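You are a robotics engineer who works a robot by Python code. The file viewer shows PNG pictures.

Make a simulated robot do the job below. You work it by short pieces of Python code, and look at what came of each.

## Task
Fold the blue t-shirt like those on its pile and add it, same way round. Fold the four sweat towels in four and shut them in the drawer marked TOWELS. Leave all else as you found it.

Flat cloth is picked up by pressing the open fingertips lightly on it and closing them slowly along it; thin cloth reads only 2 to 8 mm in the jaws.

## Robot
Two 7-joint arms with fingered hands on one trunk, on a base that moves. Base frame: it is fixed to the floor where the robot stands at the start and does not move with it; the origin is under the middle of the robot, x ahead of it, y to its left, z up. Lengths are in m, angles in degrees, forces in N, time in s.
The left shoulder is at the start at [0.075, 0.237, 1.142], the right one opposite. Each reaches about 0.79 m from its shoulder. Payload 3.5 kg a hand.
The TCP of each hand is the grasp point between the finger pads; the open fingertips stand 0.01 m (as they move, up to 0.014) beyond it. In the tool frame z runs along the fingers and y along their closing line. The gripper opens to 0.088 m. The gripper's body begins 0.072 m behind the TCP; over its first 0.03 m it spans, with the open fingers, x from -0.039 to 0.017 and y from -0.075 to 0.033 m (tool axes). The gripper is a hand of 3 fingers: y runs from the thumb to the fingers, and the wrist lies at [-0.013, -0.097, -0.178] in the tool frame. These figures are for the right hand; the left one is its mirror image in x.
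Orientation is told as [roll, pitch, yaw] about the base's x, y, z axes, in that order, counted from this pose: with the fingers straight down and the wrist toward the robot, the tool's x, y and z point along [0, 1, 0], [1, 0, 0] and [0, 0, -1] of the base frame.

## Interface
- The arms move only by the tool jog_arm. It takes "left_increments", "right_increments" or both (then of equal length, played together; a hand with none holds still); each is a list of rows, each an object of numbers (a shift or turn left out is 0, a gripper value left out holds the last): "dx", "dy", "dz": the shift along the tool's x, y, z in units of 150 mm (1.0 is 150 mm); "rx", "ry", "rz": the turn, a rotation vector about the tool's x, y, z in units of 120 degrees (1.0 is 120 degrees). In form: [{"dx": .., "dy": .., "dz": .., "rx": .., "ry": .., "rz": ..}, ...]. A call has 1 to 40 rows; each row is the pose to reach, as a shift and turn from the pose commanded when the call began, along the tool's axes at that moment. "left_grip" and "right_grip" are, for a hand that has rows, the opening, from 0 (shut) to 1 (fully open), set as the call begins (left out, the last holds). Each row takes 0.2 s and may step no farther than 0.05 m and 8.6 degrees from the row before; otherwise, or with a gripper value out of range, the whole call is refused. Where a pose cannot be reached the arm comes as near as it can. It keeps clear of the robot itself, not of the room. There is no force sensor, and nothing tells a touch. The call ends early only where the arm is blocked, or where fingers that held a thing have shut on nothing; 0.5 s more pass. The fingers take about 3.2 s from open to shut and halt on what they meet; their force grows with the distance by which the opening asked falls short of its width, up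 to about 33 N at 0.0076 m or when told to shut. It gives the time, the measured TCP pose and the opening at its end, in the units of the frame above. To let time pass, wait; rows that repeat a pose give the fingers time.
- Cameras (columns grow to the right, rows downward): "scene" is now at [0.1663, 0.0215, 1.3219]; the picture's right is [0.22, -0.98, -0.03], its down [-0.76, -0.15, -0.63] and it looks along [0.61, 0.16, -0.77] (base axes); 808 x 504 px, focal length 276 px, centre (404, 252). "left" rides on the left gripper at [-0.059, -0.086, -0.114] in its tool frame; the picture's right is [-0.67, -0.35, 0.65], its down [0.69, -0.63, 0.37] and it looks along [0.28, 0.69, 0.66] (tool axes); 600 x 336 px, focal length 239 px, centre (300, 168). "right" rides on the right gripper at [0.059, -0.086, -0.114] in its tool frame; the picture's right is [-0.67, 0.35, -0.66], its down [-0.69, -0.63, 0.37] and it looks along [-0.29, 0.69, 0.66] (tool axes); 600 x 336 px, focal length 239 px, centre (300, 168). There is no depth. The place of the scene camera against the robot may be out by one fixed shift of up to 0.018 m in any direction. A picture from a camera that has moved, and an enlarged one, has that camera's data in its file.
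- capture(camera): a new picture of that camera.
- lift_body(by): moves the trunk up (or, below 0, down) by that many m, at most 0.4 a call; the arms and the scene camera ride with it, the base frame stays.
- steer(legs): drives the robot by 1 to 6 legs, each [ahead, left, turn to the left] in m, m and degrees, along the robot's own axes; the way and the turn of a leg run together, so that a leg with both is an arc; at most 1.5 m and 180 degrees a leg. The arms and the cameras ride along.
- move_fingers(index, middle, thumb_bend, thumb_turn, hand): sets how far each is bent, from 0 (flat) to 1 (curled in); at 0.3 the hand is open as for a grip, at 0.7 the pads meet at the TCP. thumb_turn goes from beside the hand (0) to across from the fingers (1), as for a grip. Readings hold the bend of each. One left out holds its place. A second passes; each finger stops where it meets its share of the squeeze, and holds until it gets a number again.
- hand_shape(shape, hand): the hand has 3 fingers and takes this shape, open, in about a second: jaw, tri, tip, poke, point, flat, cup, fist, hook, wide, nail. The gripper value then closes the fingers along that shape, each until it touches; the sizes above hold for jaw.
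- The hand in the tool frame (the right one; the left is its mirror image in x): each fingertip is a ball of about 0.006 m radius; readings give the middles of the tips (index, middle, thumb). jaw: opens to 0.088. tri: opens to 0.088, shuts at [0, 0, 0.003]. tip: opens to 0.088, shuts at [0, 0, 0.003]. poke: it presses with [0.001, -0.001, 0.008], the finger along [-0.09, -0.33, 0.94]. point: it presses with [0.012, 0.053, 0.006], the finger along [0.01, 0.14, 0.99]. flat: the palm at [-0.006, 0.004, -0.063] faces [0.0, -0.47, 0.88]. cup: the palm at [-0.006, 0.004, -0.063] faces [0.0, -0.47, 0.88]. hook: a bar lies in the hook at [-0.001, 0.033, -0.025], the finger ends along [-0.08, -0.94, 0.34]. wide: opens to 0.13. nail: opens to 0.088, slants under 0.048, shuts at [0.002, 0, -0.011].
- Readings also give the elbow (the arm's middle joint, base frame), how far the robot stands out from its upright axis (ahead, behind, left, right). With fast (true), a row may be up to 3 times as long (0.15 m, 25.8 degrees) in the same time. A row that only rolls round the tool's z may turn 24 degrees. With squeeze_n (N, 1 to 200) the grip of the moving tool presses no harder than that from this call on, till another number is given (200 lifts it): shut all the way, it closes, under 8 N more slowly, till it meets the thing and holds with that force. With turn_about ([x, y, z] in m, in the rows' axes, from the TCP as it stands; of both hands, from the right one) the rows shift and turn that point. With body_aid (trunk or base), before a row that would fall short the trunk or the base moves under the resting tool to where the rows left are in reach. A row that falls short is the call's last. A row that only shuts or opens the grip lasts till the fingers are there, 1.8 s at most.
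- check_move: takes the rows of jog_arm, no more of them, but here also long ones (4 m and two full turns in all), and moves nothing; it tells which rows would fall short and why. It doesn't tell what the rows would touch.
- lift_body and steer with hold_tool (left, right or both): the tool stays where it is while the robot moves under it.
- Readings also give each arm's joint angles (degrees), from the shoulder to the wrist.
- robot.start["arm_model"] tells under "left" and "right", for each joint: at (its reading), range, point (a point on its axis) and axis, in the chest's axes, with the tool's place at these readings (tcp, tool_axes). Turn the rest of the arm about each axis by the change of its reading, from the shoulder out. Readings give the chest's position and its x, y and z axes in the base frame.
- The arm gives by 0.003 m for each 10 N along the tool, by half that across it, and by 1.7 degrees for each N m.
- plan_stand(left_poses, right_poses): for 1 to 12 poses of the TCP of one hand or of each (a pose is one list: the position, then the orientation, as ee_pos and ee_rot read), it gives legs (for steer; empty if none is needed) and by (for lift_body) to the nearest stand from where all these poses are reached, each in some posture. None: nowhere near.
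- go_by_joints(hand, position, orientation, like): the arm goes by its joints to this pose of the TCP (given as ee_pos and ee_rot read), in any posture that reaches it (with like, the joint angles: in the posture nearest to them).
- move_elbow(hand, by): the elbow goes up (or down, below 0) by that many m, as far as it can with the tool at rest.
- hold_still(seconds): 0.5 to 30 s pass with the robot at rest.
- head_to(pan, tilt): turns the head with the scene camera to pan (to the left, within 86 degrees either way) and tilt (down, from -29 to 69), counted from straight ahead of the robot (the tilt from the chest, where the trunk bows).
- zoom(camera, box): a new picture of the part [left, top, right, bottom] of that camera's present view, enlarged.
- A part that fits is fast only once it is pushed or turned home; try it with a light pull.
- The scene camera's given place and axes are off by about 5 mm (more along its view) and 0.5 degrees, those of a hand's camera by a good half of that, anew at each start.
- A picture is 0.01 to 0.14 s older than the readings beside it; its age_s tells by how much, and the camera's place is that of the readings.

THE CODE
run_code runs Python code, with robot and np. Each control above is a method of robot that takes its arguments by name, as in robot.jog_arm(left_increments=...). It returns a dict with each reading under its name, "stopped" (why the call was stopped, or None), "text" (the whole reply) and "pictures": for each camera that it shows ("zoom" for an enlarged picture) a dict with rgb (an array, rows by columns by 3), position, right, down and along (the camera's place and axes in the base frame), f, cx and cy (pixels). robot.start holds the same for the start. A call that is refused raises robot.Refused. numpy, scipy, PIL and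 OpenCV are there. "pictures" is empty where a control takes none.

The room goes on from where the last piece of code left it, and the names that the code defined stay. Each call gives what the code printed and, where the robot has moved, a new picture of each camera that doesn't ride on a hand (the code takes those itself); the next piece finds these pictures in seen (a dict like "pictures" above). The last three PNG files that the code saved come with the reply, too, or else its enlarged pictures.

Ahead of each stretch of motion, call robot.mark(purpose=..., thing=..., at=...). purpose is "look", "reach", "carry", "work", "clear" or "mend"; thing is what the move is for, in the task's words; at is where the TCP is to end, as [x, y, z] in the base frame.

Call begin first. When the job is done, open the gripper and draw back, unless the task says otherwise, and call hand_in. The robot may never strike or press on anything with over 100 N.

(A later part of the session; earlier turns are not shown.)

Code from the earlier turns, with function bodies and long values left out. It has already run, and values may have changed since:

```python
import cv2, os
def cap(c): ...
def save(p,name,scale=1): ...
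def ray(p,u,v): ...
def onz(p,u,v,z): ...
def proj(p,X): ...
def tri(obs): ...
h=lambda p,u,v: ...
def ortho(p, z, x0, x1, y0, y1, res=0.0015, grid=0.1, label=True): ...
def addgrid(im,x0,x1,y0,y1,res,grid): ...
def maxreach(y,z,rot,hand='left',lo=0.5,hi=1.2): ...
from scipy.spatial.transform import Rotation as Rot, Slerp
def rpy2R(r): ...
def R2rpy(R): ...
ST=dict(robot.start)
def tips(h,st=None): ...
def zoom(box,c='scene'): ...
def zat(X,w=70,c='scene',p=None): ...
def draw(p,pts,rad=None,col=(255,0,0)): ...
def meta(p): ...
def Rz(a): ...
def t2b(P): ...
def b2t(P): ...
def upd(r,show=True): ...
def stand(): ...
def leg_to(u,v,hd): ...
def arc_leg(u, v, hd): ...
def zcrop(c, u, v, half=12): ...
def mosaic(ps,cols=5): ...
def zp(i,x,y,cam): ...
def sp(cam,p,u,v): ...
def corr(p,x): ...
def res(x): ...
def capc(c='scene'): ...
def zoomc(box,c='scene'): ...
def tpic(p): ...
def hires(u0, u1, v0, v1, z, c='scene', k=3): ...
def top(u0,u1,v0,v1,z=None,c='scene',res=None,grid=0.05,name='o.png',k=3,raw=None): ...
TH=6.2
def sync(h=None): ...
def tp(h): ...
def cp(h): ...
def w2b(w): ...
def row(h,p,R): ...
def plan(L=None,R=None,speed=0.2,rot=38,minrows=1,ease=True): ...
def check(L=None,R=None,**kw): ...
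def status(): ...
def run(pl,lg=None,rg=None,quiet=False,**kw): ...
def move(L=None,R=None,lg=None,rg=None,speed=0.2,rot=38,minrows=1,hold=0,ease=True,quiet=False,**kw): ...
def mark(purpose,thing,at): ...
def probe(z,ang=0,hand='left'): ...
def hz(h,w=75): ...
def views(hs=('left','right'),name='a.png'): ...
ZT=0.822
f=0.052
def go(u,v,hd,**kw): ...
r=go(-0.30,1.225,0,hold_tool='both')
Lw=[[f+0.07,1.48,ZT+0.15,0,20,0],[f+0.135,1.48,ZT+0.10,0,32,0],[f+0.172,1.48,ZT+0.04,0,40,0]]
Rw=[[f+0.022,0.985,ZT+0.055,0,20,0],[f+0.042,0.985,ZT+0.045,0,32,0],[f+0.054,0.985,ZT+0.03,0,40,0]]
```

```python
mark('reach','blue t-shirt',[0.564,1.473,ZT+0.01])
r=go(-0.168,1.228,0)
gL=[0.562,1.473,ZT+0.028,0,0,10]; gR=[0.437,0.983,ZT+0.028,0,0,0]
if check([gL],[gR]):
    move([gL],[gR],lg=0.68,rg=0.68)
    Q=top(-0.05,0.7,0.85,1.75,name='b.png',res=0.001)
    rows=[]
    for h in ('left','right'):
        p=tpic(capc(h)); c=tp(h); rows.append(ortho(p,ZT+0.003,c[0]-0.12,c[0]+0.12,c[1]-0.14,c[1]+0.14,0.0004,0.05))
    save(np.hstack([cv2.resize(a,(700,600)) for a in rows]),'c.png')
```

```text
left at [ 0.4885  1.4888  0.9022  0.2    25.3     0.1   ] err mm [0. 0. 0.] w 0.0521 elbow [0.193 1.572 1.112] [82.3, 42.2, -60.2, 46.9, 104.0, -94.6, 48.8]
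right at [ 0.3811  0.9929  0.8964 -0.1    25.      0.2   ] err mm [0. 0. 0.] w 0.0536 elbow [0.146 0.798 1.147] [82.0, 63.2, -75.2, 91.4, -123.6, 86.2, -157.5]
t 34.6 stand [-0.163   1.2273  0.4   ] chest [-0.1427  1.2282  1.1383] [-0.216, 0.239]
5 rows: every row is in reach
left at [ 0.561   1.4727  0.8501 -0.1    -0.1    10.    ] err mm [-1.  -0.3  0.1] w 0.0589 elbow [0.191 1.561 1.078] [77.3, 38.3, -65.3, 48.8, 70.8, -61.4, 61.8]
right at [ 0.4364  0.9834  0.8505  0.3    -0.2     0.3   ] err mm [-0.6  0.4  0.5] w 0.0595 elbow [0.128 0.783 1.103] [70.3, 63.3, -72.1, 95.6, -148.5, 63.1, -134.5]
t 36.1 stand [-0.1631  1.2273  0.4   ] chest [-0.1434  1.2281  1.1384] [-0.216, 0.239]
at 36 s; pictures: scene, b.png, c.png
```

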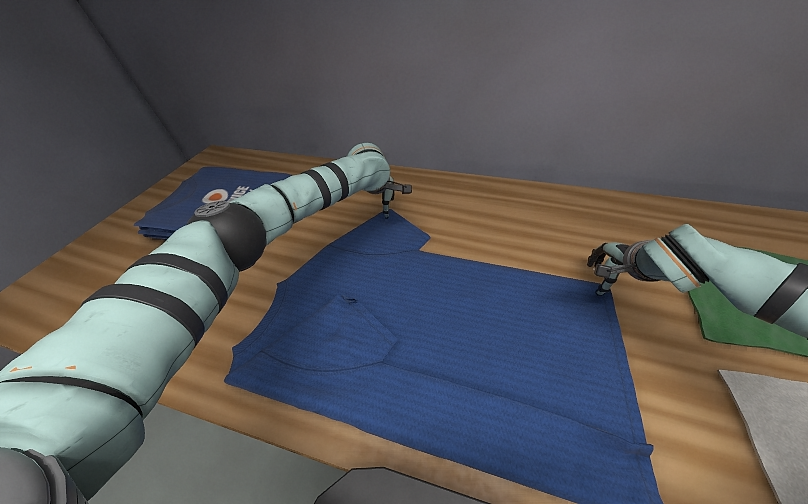

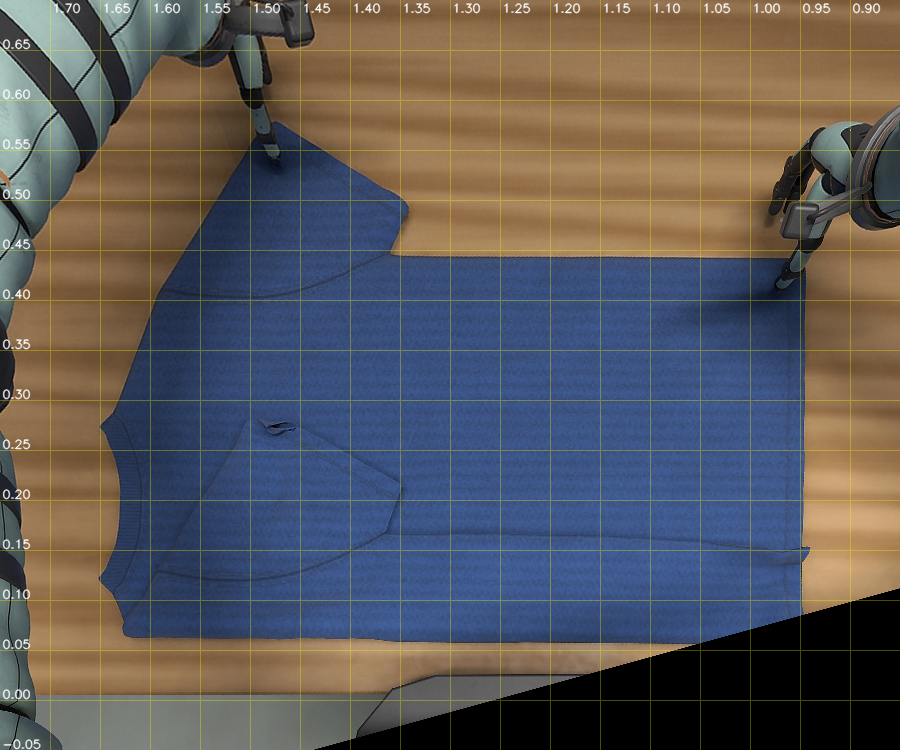

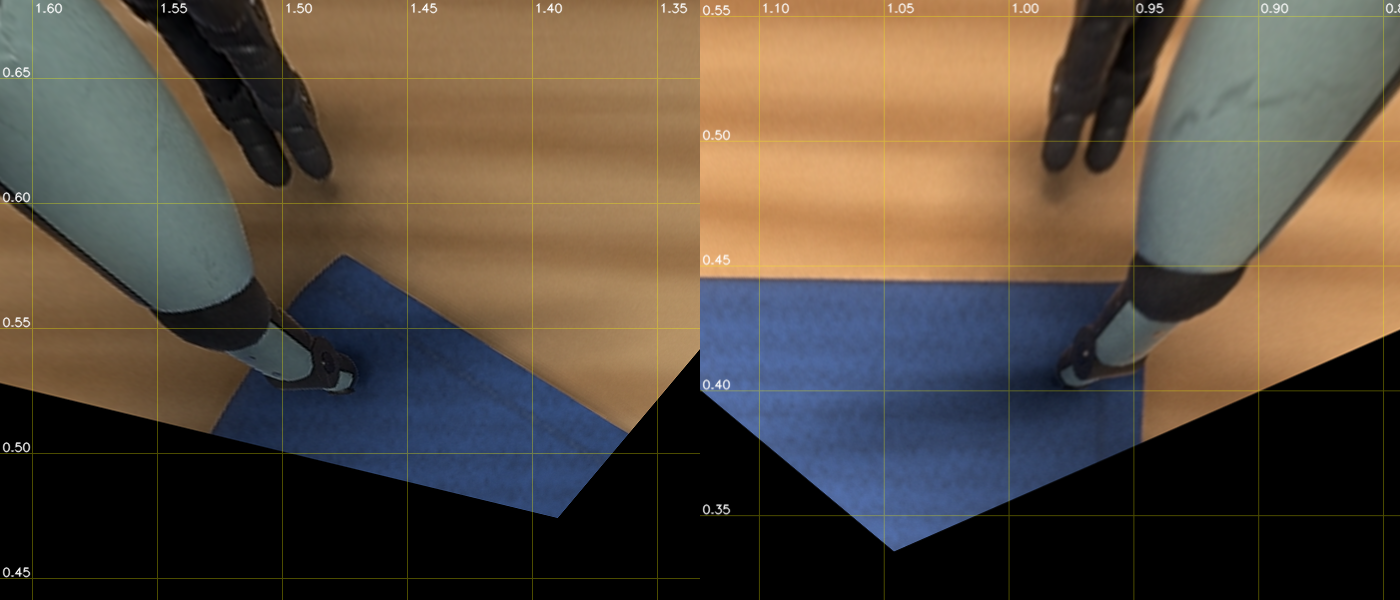

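```python
ZG=0.8296
gL[2]=gR[2]=ZG
move([gL],[gR],speed=0.06)
mark('work','blue t-shirt',gL)
gL2=[gL[0]-0.026,gL[1]-0.0045,ZG,0,0,10]; gR2=[gR[0]-0.026,gR[1],ZG,0,0,0]
move([gL2],[gR2],lg=0,rg=0,minrows=11,ease=False,squeeze_n=15)
print(ST['left_fingertips'],ST['right_fingertips'],ST['left_bend'])
views()
```

```text
left at [ 0.5618  1.4727  0.8301 -0.2     0.     10.    ] err mm [-0.2 -0.3  0.5] w 0.0592 elbow [0.191 1.552 1.068] [76.2, 36.1, -65.5, 45.0, 69.5, -58.3, 59.7]
right at [ 0.4369  0.9833  0.831   0.2    -0.      0.3   ] err mm [-0.1  0.3  1.4] w 0.0598 elbow [0.13  0.787 1.092] [68.7, 61.6, -72.6, 93.5, -149.7, 61.2, -133.6]
t 37.3 stand [-0.1631  1.2273  0.4   ] chest [-0.1438  1.2281  1.1384] [-0.216, 0.239]
left at [ 0.5346  1.4685  0.8312 -0.2    -0.1    10.    ] err mm [-1.4  0.   1.6] w 0.0 elbow [0.178 1.585 1.066] [73.4, 42.0, -65.9, 59.3, 66.5, -63.0, 69.8]
right at [ 0.4112  0.9832  0.8326  0.2    -0.2     0.3   ] err mm [0.2 0.2 3. ] w 0.0 elbow [0.117 0.774 1.096] [67.2, 64.9, -72.7, 100.5, -153.1, 63.1, -129.9]
t 40.0 stand [-0.1631  1.2273  0.4   ] chest [-0.1449  1.2284  1.1385] [-0.216, 0.239]
[[-0.0065, 0.002, 0.0032], [0.0095, 0.001, 0.0041], [0.001, -0.0108, 0.003]] [[0.0063, 0.0004, 0.0026], [-0.0096, 0.0021, 0.0051], [-0.0015, -0.013, 0.0033]] [0.7, 0.71, 0.69, 1.0]
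at 41 s; pictures: scene, a.png
```

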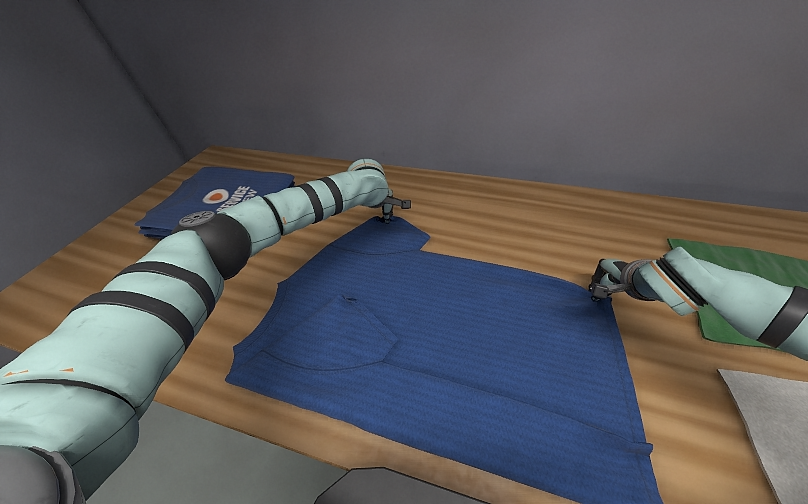

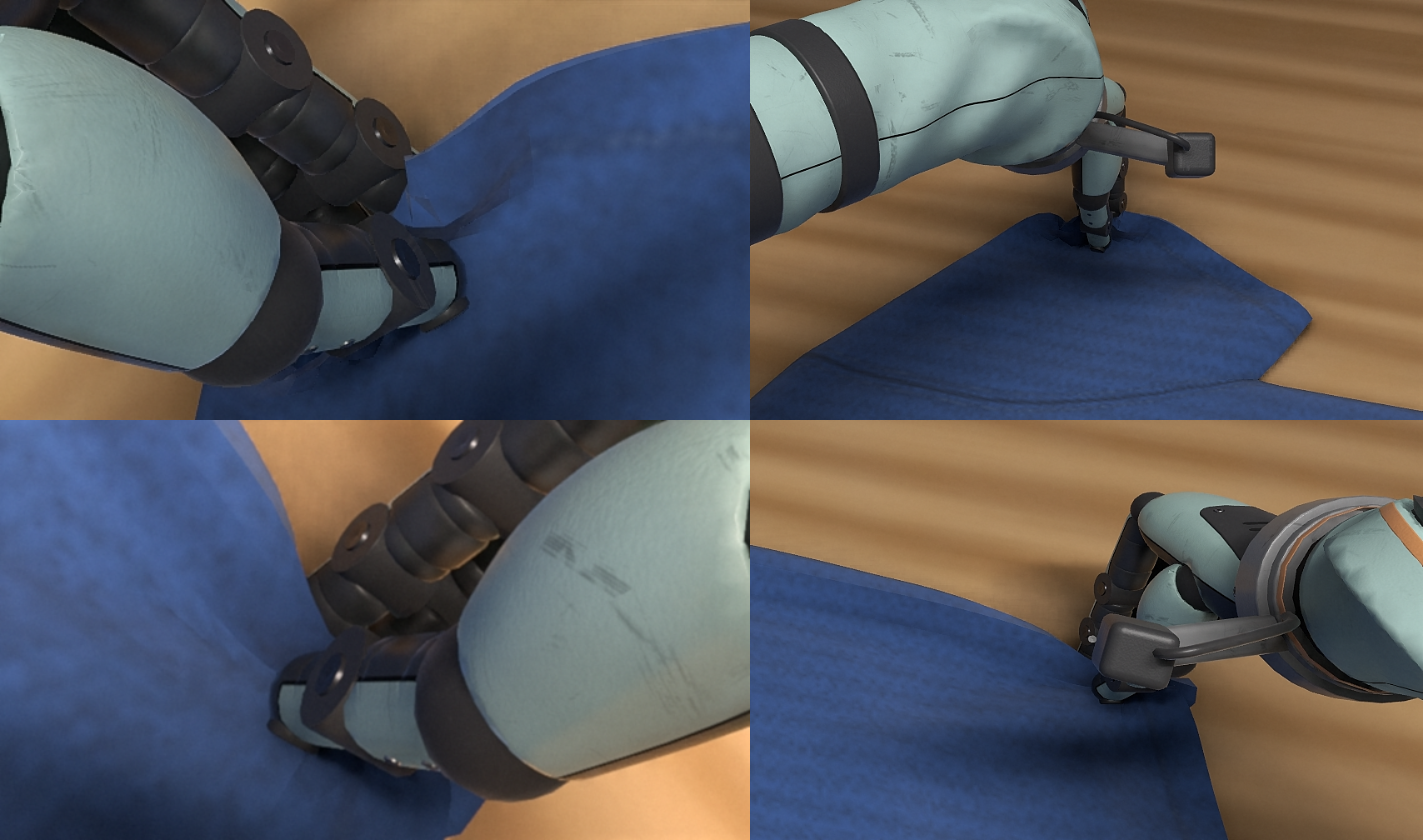

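```python
g=0.335
Lw=[[0.505,1.468,ZT+0.065,0,0,6],[g+0.12,1.468,ZT+0.135,0,-3,2],[g+0.06,1.468,ZT+0.168,0,-6,0],[g,1.468,ZT+0.18,0,-10,0]]
Rw=[[0.400,0.983,ZT+0.03,0,0,0],[g+0.045,0.983,ZT+0.05,0,-3,0],[g+0.022,0.983,ZT+0.062,0,-6,0],[g,0.983,ZT+0.066,0,-10,0]]
for pt in (-30,-40,-50):
    Lw2=[[g-0.075,1.468,ZT+0.158,0,-20,0],[g-0.15,1.468,ZT+0.105,0,pt+8,0],[g-0.198,1.468,ZT+0.045,0,pt,0]]
    Rw2=[[g-0.026,0.983,ZT+0.06,0,-20,0],[g-0.052,0.983,ZT+0.048,0,pt+8,0],[g-0.07,0.983,ZT+0.032,0,pt,0]]
    check(Lw+Lw2,Rw+Rw2,speed=0.14)
```

```text
21 rows: left hand would fall short: row 13, 14, 15, 16, 17, 18, 19, 20, 21 (row 13: joint 4 at its end (1 is at the shoulder); short by 0.006 m and 1.0 degrees; the last pose is in reach with the trunk moved by 0.05 m; with body_aid the robot looks for a place from which the rows are in reach) | right hand would fall short: row 10, 11, 12, 13, 14, 15, 16, 17, 18, 19, 20, 21 (row 10: joint 5 at its end (1 is at the shoulder); short by 0.009 m and 2.0 degrees; another posture of the arm reaches the last pose; with body_aid the robot looks for a place from which the rows are in reach)
21 rows: left hand would fall short: row 13, 14, 15, 16, 17, 18, 19, 20, 21 (row 13: joint 4 at its end (1 is at the shoulder); short by 0.006 m and 1.0 degrees; the last pose is in reach with the trunk moved by 0.05 m; with body_aid the robot looks for a place from which the rows are in reach) | right hand would fall short: row 10, 11, 12, 13, 14, 15, 16, 17, 18, 19, 20, 21 (row 10: joint 5 at its end (1 is at the shoulder); short by 0.009 m and 2.0 degrees; another posture of the arm reaches the last pose; with body_aid the robot looks for a place from which the rows are in reach)
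21 rows: left hand would fall short: row 13, 14, 15, 16, 17, 18, 19, 20, 21 (row 13: joint 4 at its end (1 is at the shoulder); short by 0.006 m and 1.0 degrees; another posture of the arm reaches the last pose; with body_aid the robot looks for a place from which the rows are in reach) | right hand would fall short: row 10, 11, 12, 13, 14, 15, 16, 17, 18, 19, 20, 21 (row 10: joint 5 at its end (1 is at the shoulder); short by 0.009 m and 2.0 degrees; another posture of the arm reaches the last pose; with body_aid the robot looks for a place from which the rows are in reach)
at 41 s; pictures: scene
```

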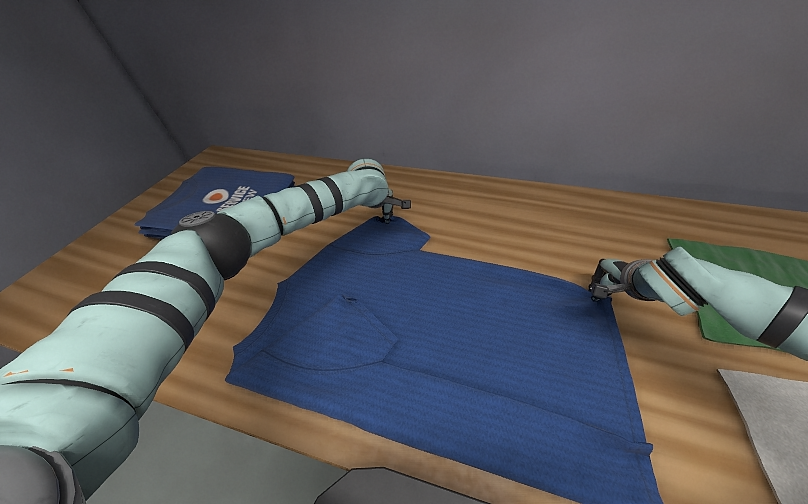

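```python
AM=robot.start['arm_model']
def fk(h,q,full=False):
    m=AM[h]; R=np.eye(3); t=np.zeros(3); pts=[]; axs=[]
    for i in range(7):
        a=np.array(m['axis'][i]); a/=np.linalg.norm(a); p=np.array(m['point'][i])
        pts.append(R@p+t); axs.append(R@a)
        Ri=Rot.from_rotvec(a*np.radians(q[i]-m['at'][i])).as_matrix()
        t=R@(p-Ri@p)+t; R=R@Ri
    P=R@np.array(m['tcp'])+t; Rt=R@np.array(m['tool_axes']).T
    return (P,Rt,np.array(pts),np.array(axs)) if full else (P,Rt)
def chest_at(st,dz=0):
    # chest pose in table frame for stand (u,v,hd), present trunk
    s=stand(); C=Rz(-TH)@np.array(ST['chest axes']).T; c=b2t(ST['chest position'])
    loc=Rz(-s[2])@(c-[s[0],s[1],0]); Cl=Rz(-s[2])@C
    return Rz(st[2])@loc+[st[0],st[1],dz],Rz(st[2])@Cl
def ik(h,P,Rt,q0,it=60):
    q=np.array(q0,float); rng=np.array(AM[h]['range']); lo=rng[:,0]+3; hi=rng[:,1]-3
    for _ in range(it):
        p,R,pts,axs=fk(h,q,True)
        e=np.r_[P-p,0.25*Rot.from_matrix(Rt@R.T).as_rotvec()]
        if np.linalg.norm(e)<2e-4: break
        J=np.vstack([np.cross(axs,p-pts).T,0.25*axs.T])
        act=np.ones(7)
        for k in range(3):
            Ja=J*act; dq=np.degrees(Ja.T@np.linalg.solve(Ja@Ja.T+1e-4*np.eye(6),e))
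            bad=((q<=lo)&(dq<0))|((q>=hi)&(dq>0))
            if not bad.any(): break
            act[bad]=0
        m=np.abs(dq).max(); q=np.clip(q+dq*min(1,8/max(m,1e-9)),lo,hi)
    return q,np.linalg.norm(e)
def simpath(h,ws,st=None,q0=None,n=5,show=True,dz=0):
    st=stand() if st is None else st
    q=np.array(ST[h+'_joint angles'] if q0 is None else q0,float); c,C=chest_at(st,dz)
    p,R=fk(h,q); prev=(C@p+c,C@R); worst=0
    for w in ws:
        cur=(np.array(w[:3],float),rpy2R(w[3:6])) if len(w)>2 else w
        sl=Slerp([0,1],Rot.from_matrix([prev[1],cur[1]]))
        for a in np.linspace(0,1,n+1)[1:]:
            P=prev[0]+(cur[0]-prev[0])*a; q,e=ik(h,C.T@(P-c),C.T@sl(a).as_matrix(),q)
        prev=cur; worst=max(worst,e)
        if show: print(h[0],np.round(w,3) if len(w)>2 else w[0].round(3),q.round(0),'err %.3f'%e,'elbow',(C@fk(h,q,True)[2][3]+c).round(2))
    return q,worst
for h in('left','right'):
    c,C=chest_at(stand()); p,R=fk(h,ST[h+'_joint angles']); print(C@p+c,tp(h))
Lw[-1][4]=-5; Lw[-2][4]=-3; Rw[-1][4]=-3; Rw[-2][4]=-2; Rw[-3][4]=-1; Lw[-3][4]=-1
check(Lw,Rw,speed=0.14)
for pt in (-35,):
    Lw2=[[g-0.075,1.468,ZT+0.158,0,-18,0],[g-0.15,1.468,ZT+0.105,0,pt+8,0],[g-0.198,1.468,ZT+0.045,0,pt,0]]
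    Rw2=[[g-0.026,0.983,ZT+0.06,0,-15,0],[g-0.052,0.983,ZT+0.048,0,pt+8,0],[g-0.07,0.983,ZT+0.032,0,pt,0]]
    sh=lambda ws,du,dv=0:[[w[0]+du,w[1]+dv]+list(w[2:]) for w in ws]
    for du in (0.17,0.2):
        check(Lw+sh([Lw[-1]]+Lw2,du),Rw+sh([Rw[-1]]+Rw2,du),speed=0.14)
    simpath('right',[Rw[-1]]+Rw2,st=[-0.36,1.228,0]); simpath('left',[Lw[-1]]+Lw2,st=[-0.36,1.228,0])
```

```text
[0.5324 1.4688 0.835 ] [ 0.5346  1.4685  0.8312 -0.2    -0.1    10.    ]
[0.4087 0.9836 0.8358] [ 0.4112  0.9832  0.8326  0.2    -0.2     0.3   ]
12 rows: every row is in reach
27 rows: right hand would fall short: row 21, 22, 23, 24, 25, 26, 27 (row 21: joint 5 at its end (1 is at the shoulder); short by 0.007 m and 3.0 degrees; another posture of the arm reaches the last pose; with body_aid the robot looks for a place from which the rows are in reach)
28 rows: right hand would fall short: row 23, 24, 25, 26, 27, 28 (row 23: joint 5 at its end (1 is at the shoulder); short by 0.01 m and 4.0 degrees; another posture of the arm reaches the last pose; with body_aid the robot looks for a place from which the rows are in reach)
r [ 0.335  0.983  0.888  0.    -3.     0.   ] [  79.   50.  -71.   67. -136.   57. -151.] err 0.000 elbow [-0.02  0.84  1.11]
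r [  0.309   0.983   0.882   0.    -15.      0.   ] [  70.   58.  -69.   86. -160.   54. -128.] err 0.000 elbow [-0.06  0.8   1.09]
r [  0.283   0.983   0.87    0.    -27.      0.   ] [  56.   60.  -53.   90. -161.   45. -134.] err 0.048 elbow [-0.1   0.78  1.05]
r [  0.265   0.983   0.854   0.    -35.      0.   ] [  28.   37.  -14.   91. -161.   34. -169.] err 0.060 elbow [-0.17  0.82  0.91]
l [ 0.335  1.468  1.002  0.    -5.     0.   ] [ 83.  54. -60.  73.  81. -74.  61.] err 0.000 elbow [-0.03  1.62  1.14]
l [  0.26    1.468   0.98    0.    -18.      0.   ] [ 71.  68. -59. 106.  57. -70.  86.] err 0.000 elbow [-0.08  1.69  1.12]
l [  0.185   1.468   0.927   0.    -27.      0.   ] [ 54.  73. -59. 125.  30. -74. 106.] err 0.000 elbow [-0.13  1.72  1.09]
l [  0.137   1.468   0.867   0.    -35.      0.   ] [ 38.  70. -62. 129.   2. -77. 119.] err 0.000 elbow [-0.17  1.73  1.04]
at 41 s; pictures: scene
```

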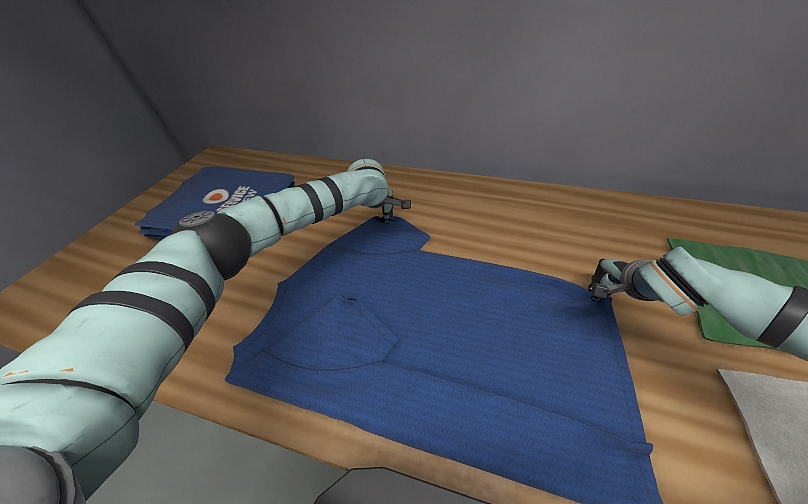

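```python
for st in ([-0.34,1.30,0],[-0.34,1.36,0],[-0.32,1.40,0]):
  for yaw in (0,12):
    pt=-32
    Rw2=[[g-0.026,0.983,ZT+0.06,0,-14,yaw*0.5],[g-0.052,0.983,ZT+0.048,0,pt+8,yaw],[g-0.07,0.983,ZT+0.032,0,pt,yaw]]
    print(st,yaw,simpath('right',[Rw[-1]]+Rw2,st=st,show=False),simpath('left',[Lw[-1]]+Lw2,st=st,show=False))
    du=stand()[0]-st[0]; dv=stand()[1]-st[1]
    check(Lw+sh([Lw[-1]]+Lw2,du,dv),Rw+sh([Rw[-1]]+Rw2,du,dv),speed=0.14)
```

```text
[-0.34, 1.3, 0] 0 (array([  22.0392,   43.2293,   -9.1493,   95.8599, -161.    ,   38.5206, -169.    ]), np.float64(0.0346086985659419)) (array([ 48.9889,  59.1159, -74.0142, 131.4444,   9.6319, -98.1361, 126.4542]), np.float64(1.1721823398341494e-05))
28 rows: right hand would fall short: row 23, 24, 25, 26, 27, 28 (row 23: joint 5 at its end (1 is at the shoulder); short by 0.003 m and 1.0 degrees; another posture of the arm reaches the last pose; with body_aid the robot looks for a place from which the rows are in reach)
[-0.34, 1.3, 0] 12 (array([  24.9457,   53.8019,  -21.4363,   96.6042, -161.    ,   29.7559, -156.2635]), np.float64(2.4639818797758137e-05)) (array([ 48.9889,  59.1159, -74.0142, 131.4444,   9.6319, -98.1361, 126.4542]), np.float64(1.1721823398341494e-05))
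28 rows: every row is in reach
[-0.34, 1.36, 0] 0 (array([  19.8541,   45.4594,   -5.7975,   93.8798, -161.    ,   36.7532, -169.    ]), np.float64(0.011276716667041829)) (array([  57.5028,   47.8128,  -80.7456,  127.5912,   17.9678, -111.1964,  133.5203]), np.float64(1.7478202648010834e-05))
29 rows: right hand would fall short: row 26, 27, 28, 29 (row 26: joint 5 at its end (1 is at the shoulder); short by 0.004 m and 1.0 degrees; another posture of the arm reaches the last pose; with body_aid the robot looks for a place from which the rows are in reach)
[-0.34, 1.36, 0] 12 (array([  29.3101,   68.089 ,  -34.365 ,   90.5983, -159.4871,   13.978 , -135.3141]), np.float64(0.0001916767241232121)) (array([  57.5028,   47.8128,  -80.7456,  127.5912,   17.9678, -111.1964,  133.5203]), np.float64(1.7478202648010834e-05))
29 rows: every row is in reach
[-0.32, 1.4, 0] 0 (array([  15.1508,   51.3519,   -5.6293,   95.5541, -161.    ,   33.0367, -162.3965]), np.float64(0.00010792500699966962)) (array([  61.9881,   39.7286,  -85.8122,  126.6894,   25.8199, -123.9952,  142.3663]), np.float64(2.330847354969955e-05))
29 rows: every row is in reach
[-0.32, 1.4, 0] 12 (array([  24.9104,   73.2185,  -33.1965,   89.6211, -150.4805,    6.5494, -137.8245]), np.float64(0.00010792500699966962)) (array([  61.9881,   39.7286,  -85.8122,  126.6894,   25.8199, -123.9952,  142.3663]), np.float64(2.330847354969955e-05))
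29 rows: every row is in reach
at 41 s; pictures: scene
```

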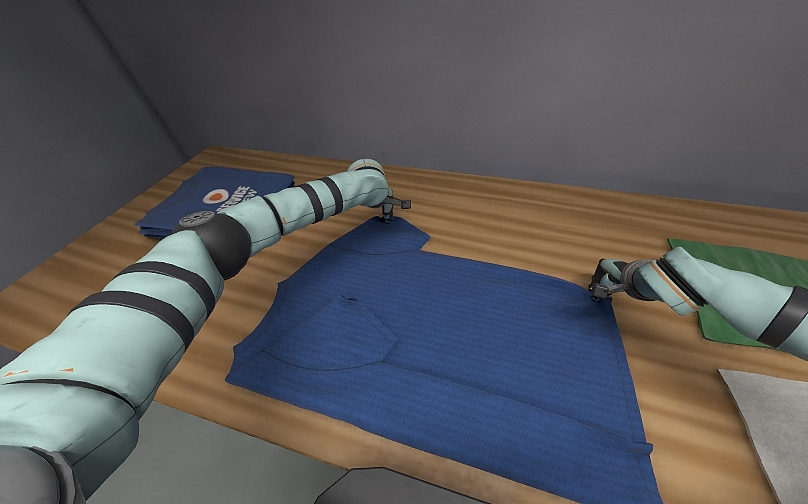

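```python
mark('work','blue t-shirt',Lw[-1])
move(Lw,Rw,speed=0.14)
r=go(-0.33,1.36,0,hold_tool='both')
Q=top(-0.05,0.65,0.85,1.75,name='b.png',res=0.001,raw='a.png')
```

```text
left at [ 0.3338  1.4678  1.0019  0.     -5.     -0.    ] err mm [-1.2 -0.2 -0.1] w 0.0 elbow [0.065 1.724 1.178] [75.4, 82.4, -59.0, 128.3, 81.6, -84.7, 95.2]
right at [ 0.3347  0.9831  0.8883 -0.1    -2.9    -0.1   ] err mm [-0.3  0.1  0.3] w 0.0 elbow [0.076 0.738 1.138] [67.6, 78.0, -71.5, 124.7, -160.2, 73.3, -121.9]
t 43.8 stand [-0.1631  1.2273  0.4   ] chest [-0.1448  1.2284  1.1384] [-0.216, 0.239]
left at [ 0.3341  1.4666  1.0017 -0.1    -5.2    -0.    ] err mm [0. 0. 0.] w 0.0 elbow [0.032 1.699 1.147] [89.1, 43.8, -64.6, 81.0, 77.2, -85.4, 84.4]
right at [ 0.3338  0.9818  0.8872  0.2    -3.2    -0.1   ] err mm [0. 0. 0.] w 0.0 elbow [-0.051  0.904  1.121] [72.1, 67.0, -70.0, 71.6, -121.1, 47.7, -162.6]
t 49.1 stand [-0.3324  1.3617 -0.4   ] chest [-0.3109  1.3605  1.1385] [-0.216, 0.239]
at 50 s; pictures: scene, b.png, a.png
```

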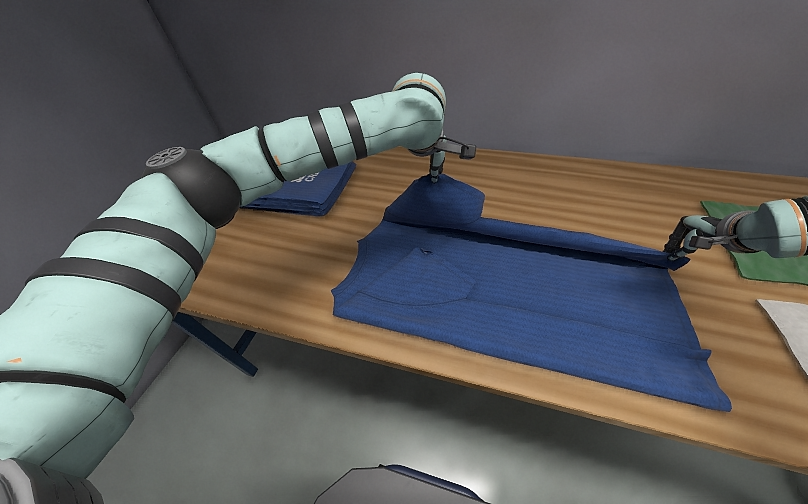

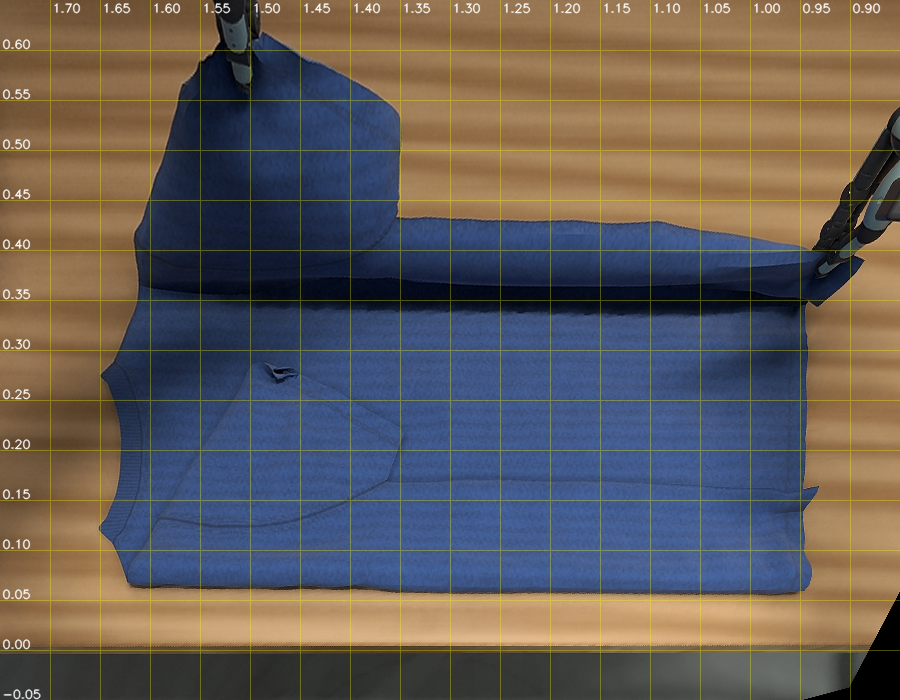

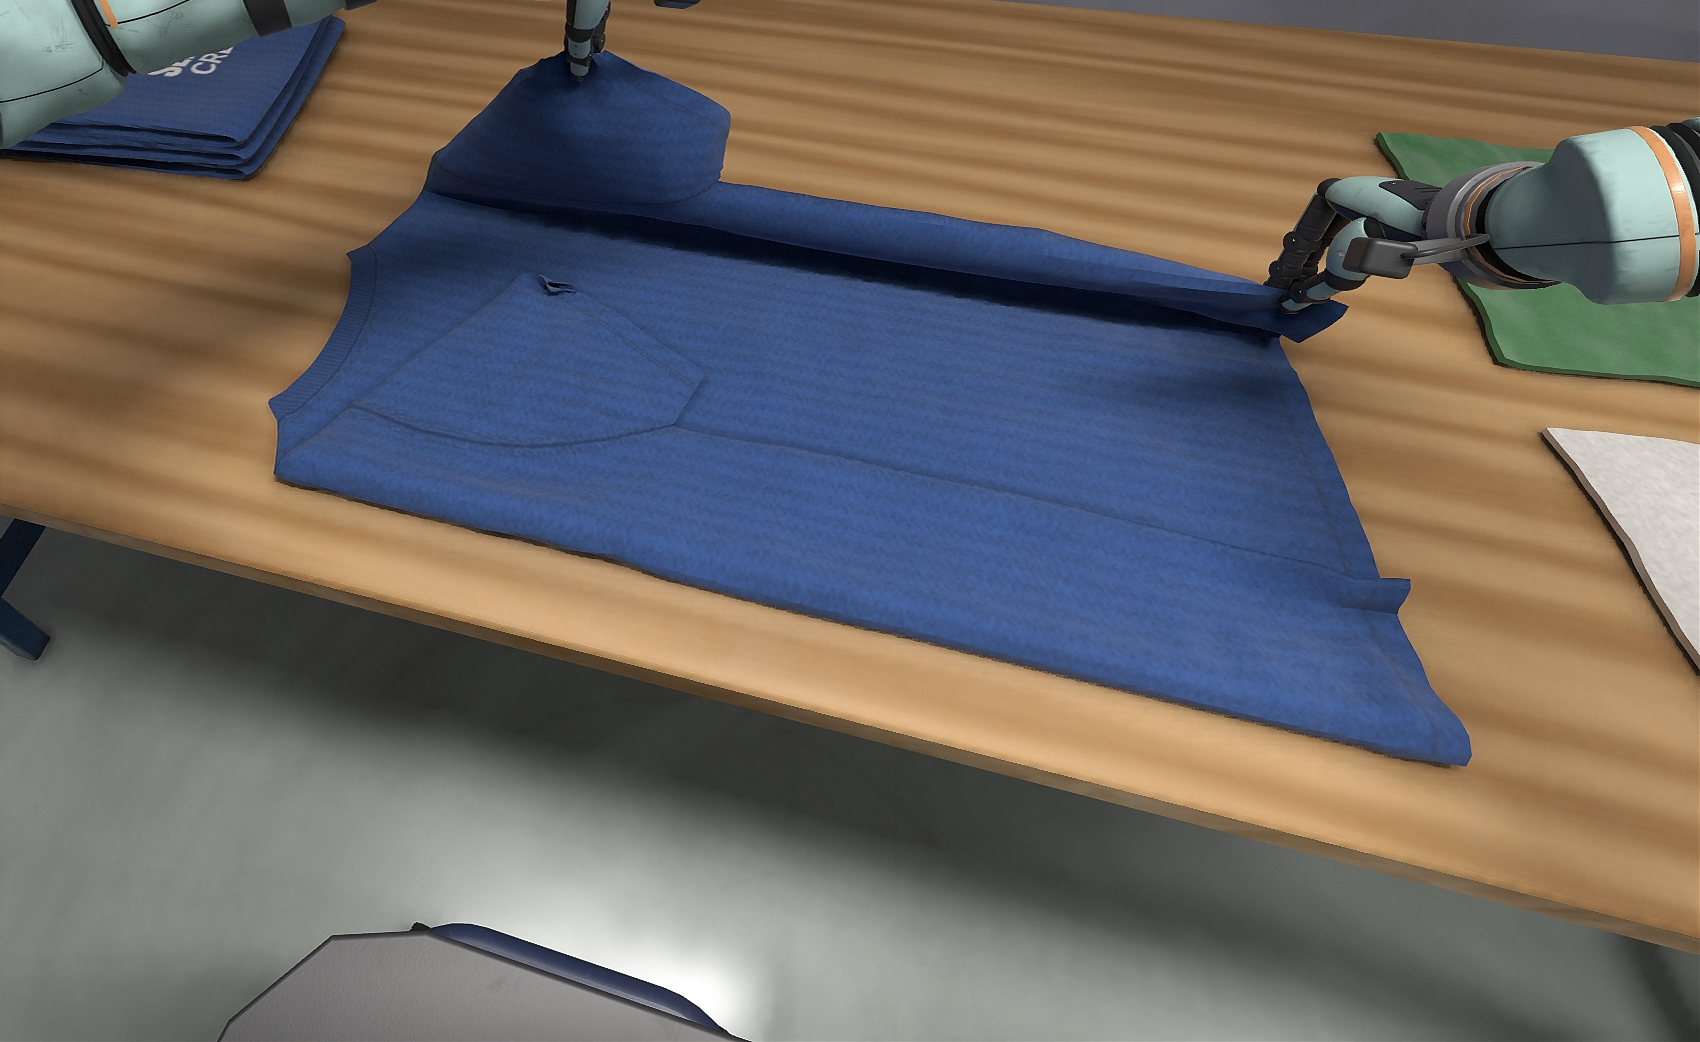

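```python
Lw2=[[g-0.075,1.468,ZT+0.158,0,-16,0],[g-0.15,1.468,ZT+0.108,0,-26,0],[g-0.198,1.468,ZT+0.048,0,-33,0]]
Rw2=[[g-0.026,0.981,ZT+0.06,0,-13,5],[g-0.052,0.981,ZT+0.048,0,-22,10],[g-0.068,0.981,ZT+0.032,0,-28,10]]
if check(Lw2,Rw2,speed=0.12):
    mark('work','blue t-shirt',Lw2[-1])
    move(Lw2,Rw2,speed=0.12)
    Q=top(-0.05,0.55,0.85,1.75,name='b.png',res=0.001,raw='a.png')
```

```text
12 rows: every row is in reach
left at [  0.1368   1.4689   0.8698   0.2    -32.9     -0.3   ] err mm [-0.2  0.9 -0.2] w 0.0 elbow [-0.035  1.766  1.018] [59.8, 49.1, -82.4, 130.9, 23.0, -114.7, 136.2]
right at [  0.2673   0.9822   0.8541   0.2    -27.9      9.9   ] err mm [0.3 1.2 0.1] w 0.0 elbow [-0.162  0.852  1.044] [31.3, 71.7, -37.5, 94.4, -160.2, 20.4, -132.9]
t 53.5 stand [-0.3323  1.3616 -0.4   ] chest [-0.3122  1.3604  1.1381] [-0.216, 0.239]
at 61 s; pictures: scene, b.png, a.png
```

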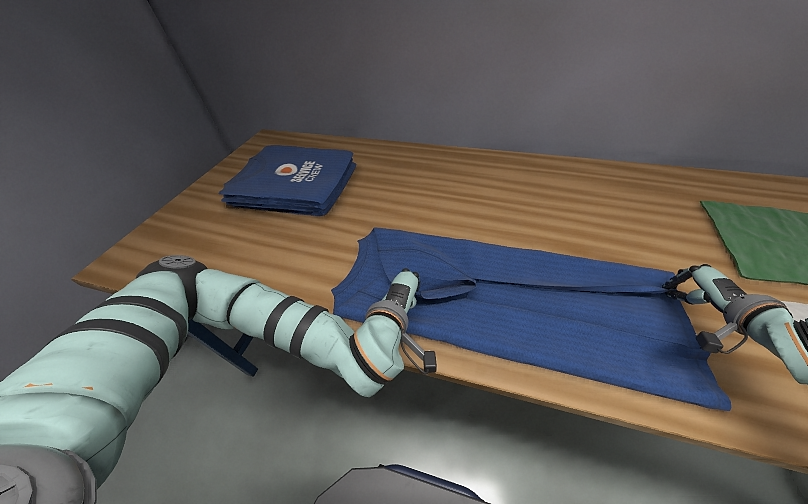

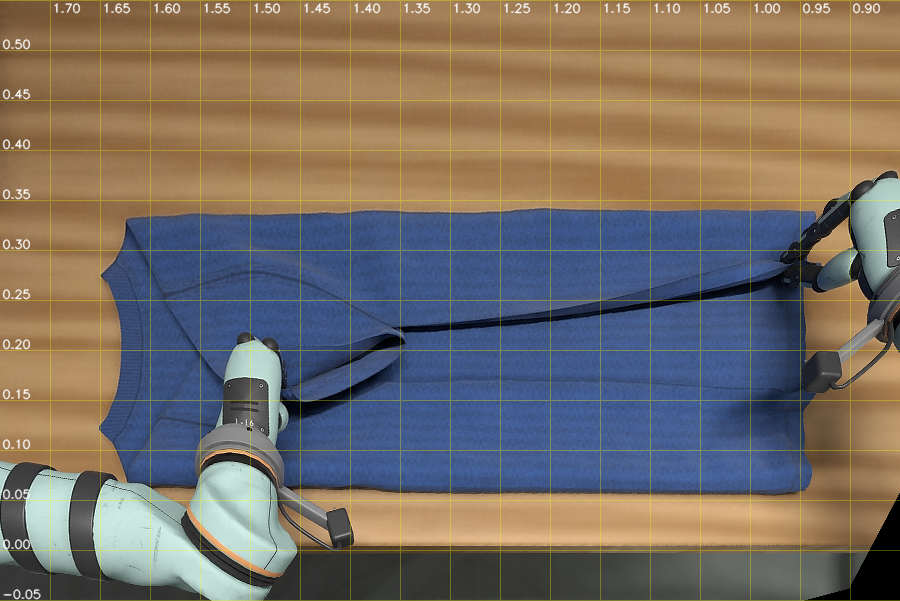

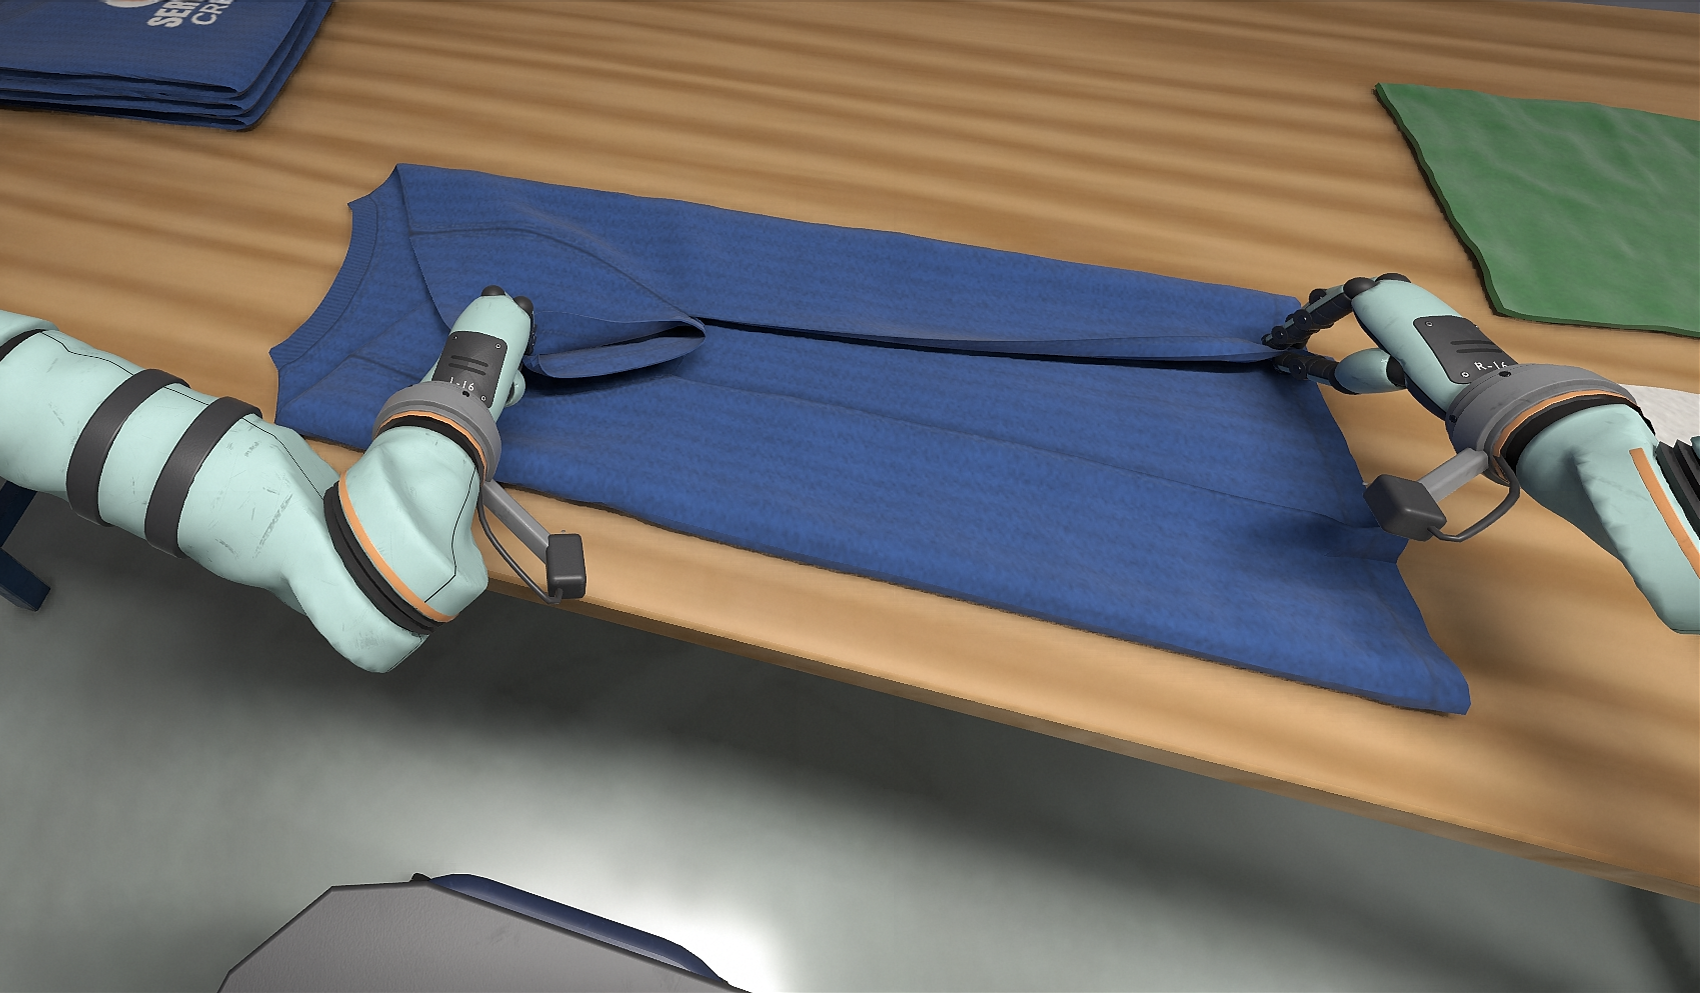

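```python
Lw=[[0.122,1.468,ZT+0.056,0,-28,0],[0.10,1.47,ZT+0.09,0,-10,0]]; Rw=[[0.250,0.981,ZT+0.043,0,-22,10],[0.21,0.985,ZT+0.08,0,-8,12]]
if check(Lw,Rw,speed=0.05):
    mark('clear','blue t-shirt',Lw[-1])
    move(Lw,Rw,lg=0.6,rg=0.6,speed=0.05)
    Q=top(-0.05,0.55,0.85,1.75,name='b.png',res=0.001,raw='a.png')
```

```text
9 rows: every row is in reach
left at [ 0.0997  1.4711  0.9119 -0.     -9.8     0.1   ] err mm [-0.3  1.1 -0.1] w 0.0533 elbow [-0.023  1.771  1.055] [65.0, 52.2, -65.3, 138.5, 67.1, -122.2, 133.0]
right at [ 0.21    0.9864  0.9023 -0.1    -7.8    11.9   ] err mm [0.  1.4 0.3] w 0.0518 elbow [-0.16   0.838  1.147] [50.1, 89.2, -54.4, 106.2, -125.1, 38.4, -156.5]
t 67.0 stand [-0.3323  1.3616 -0.4   ] chest [-0.3121  1.3604  1.1381] [-0.216, 0.239]
at 67 s; pictures: scene, b.png, a.png
```

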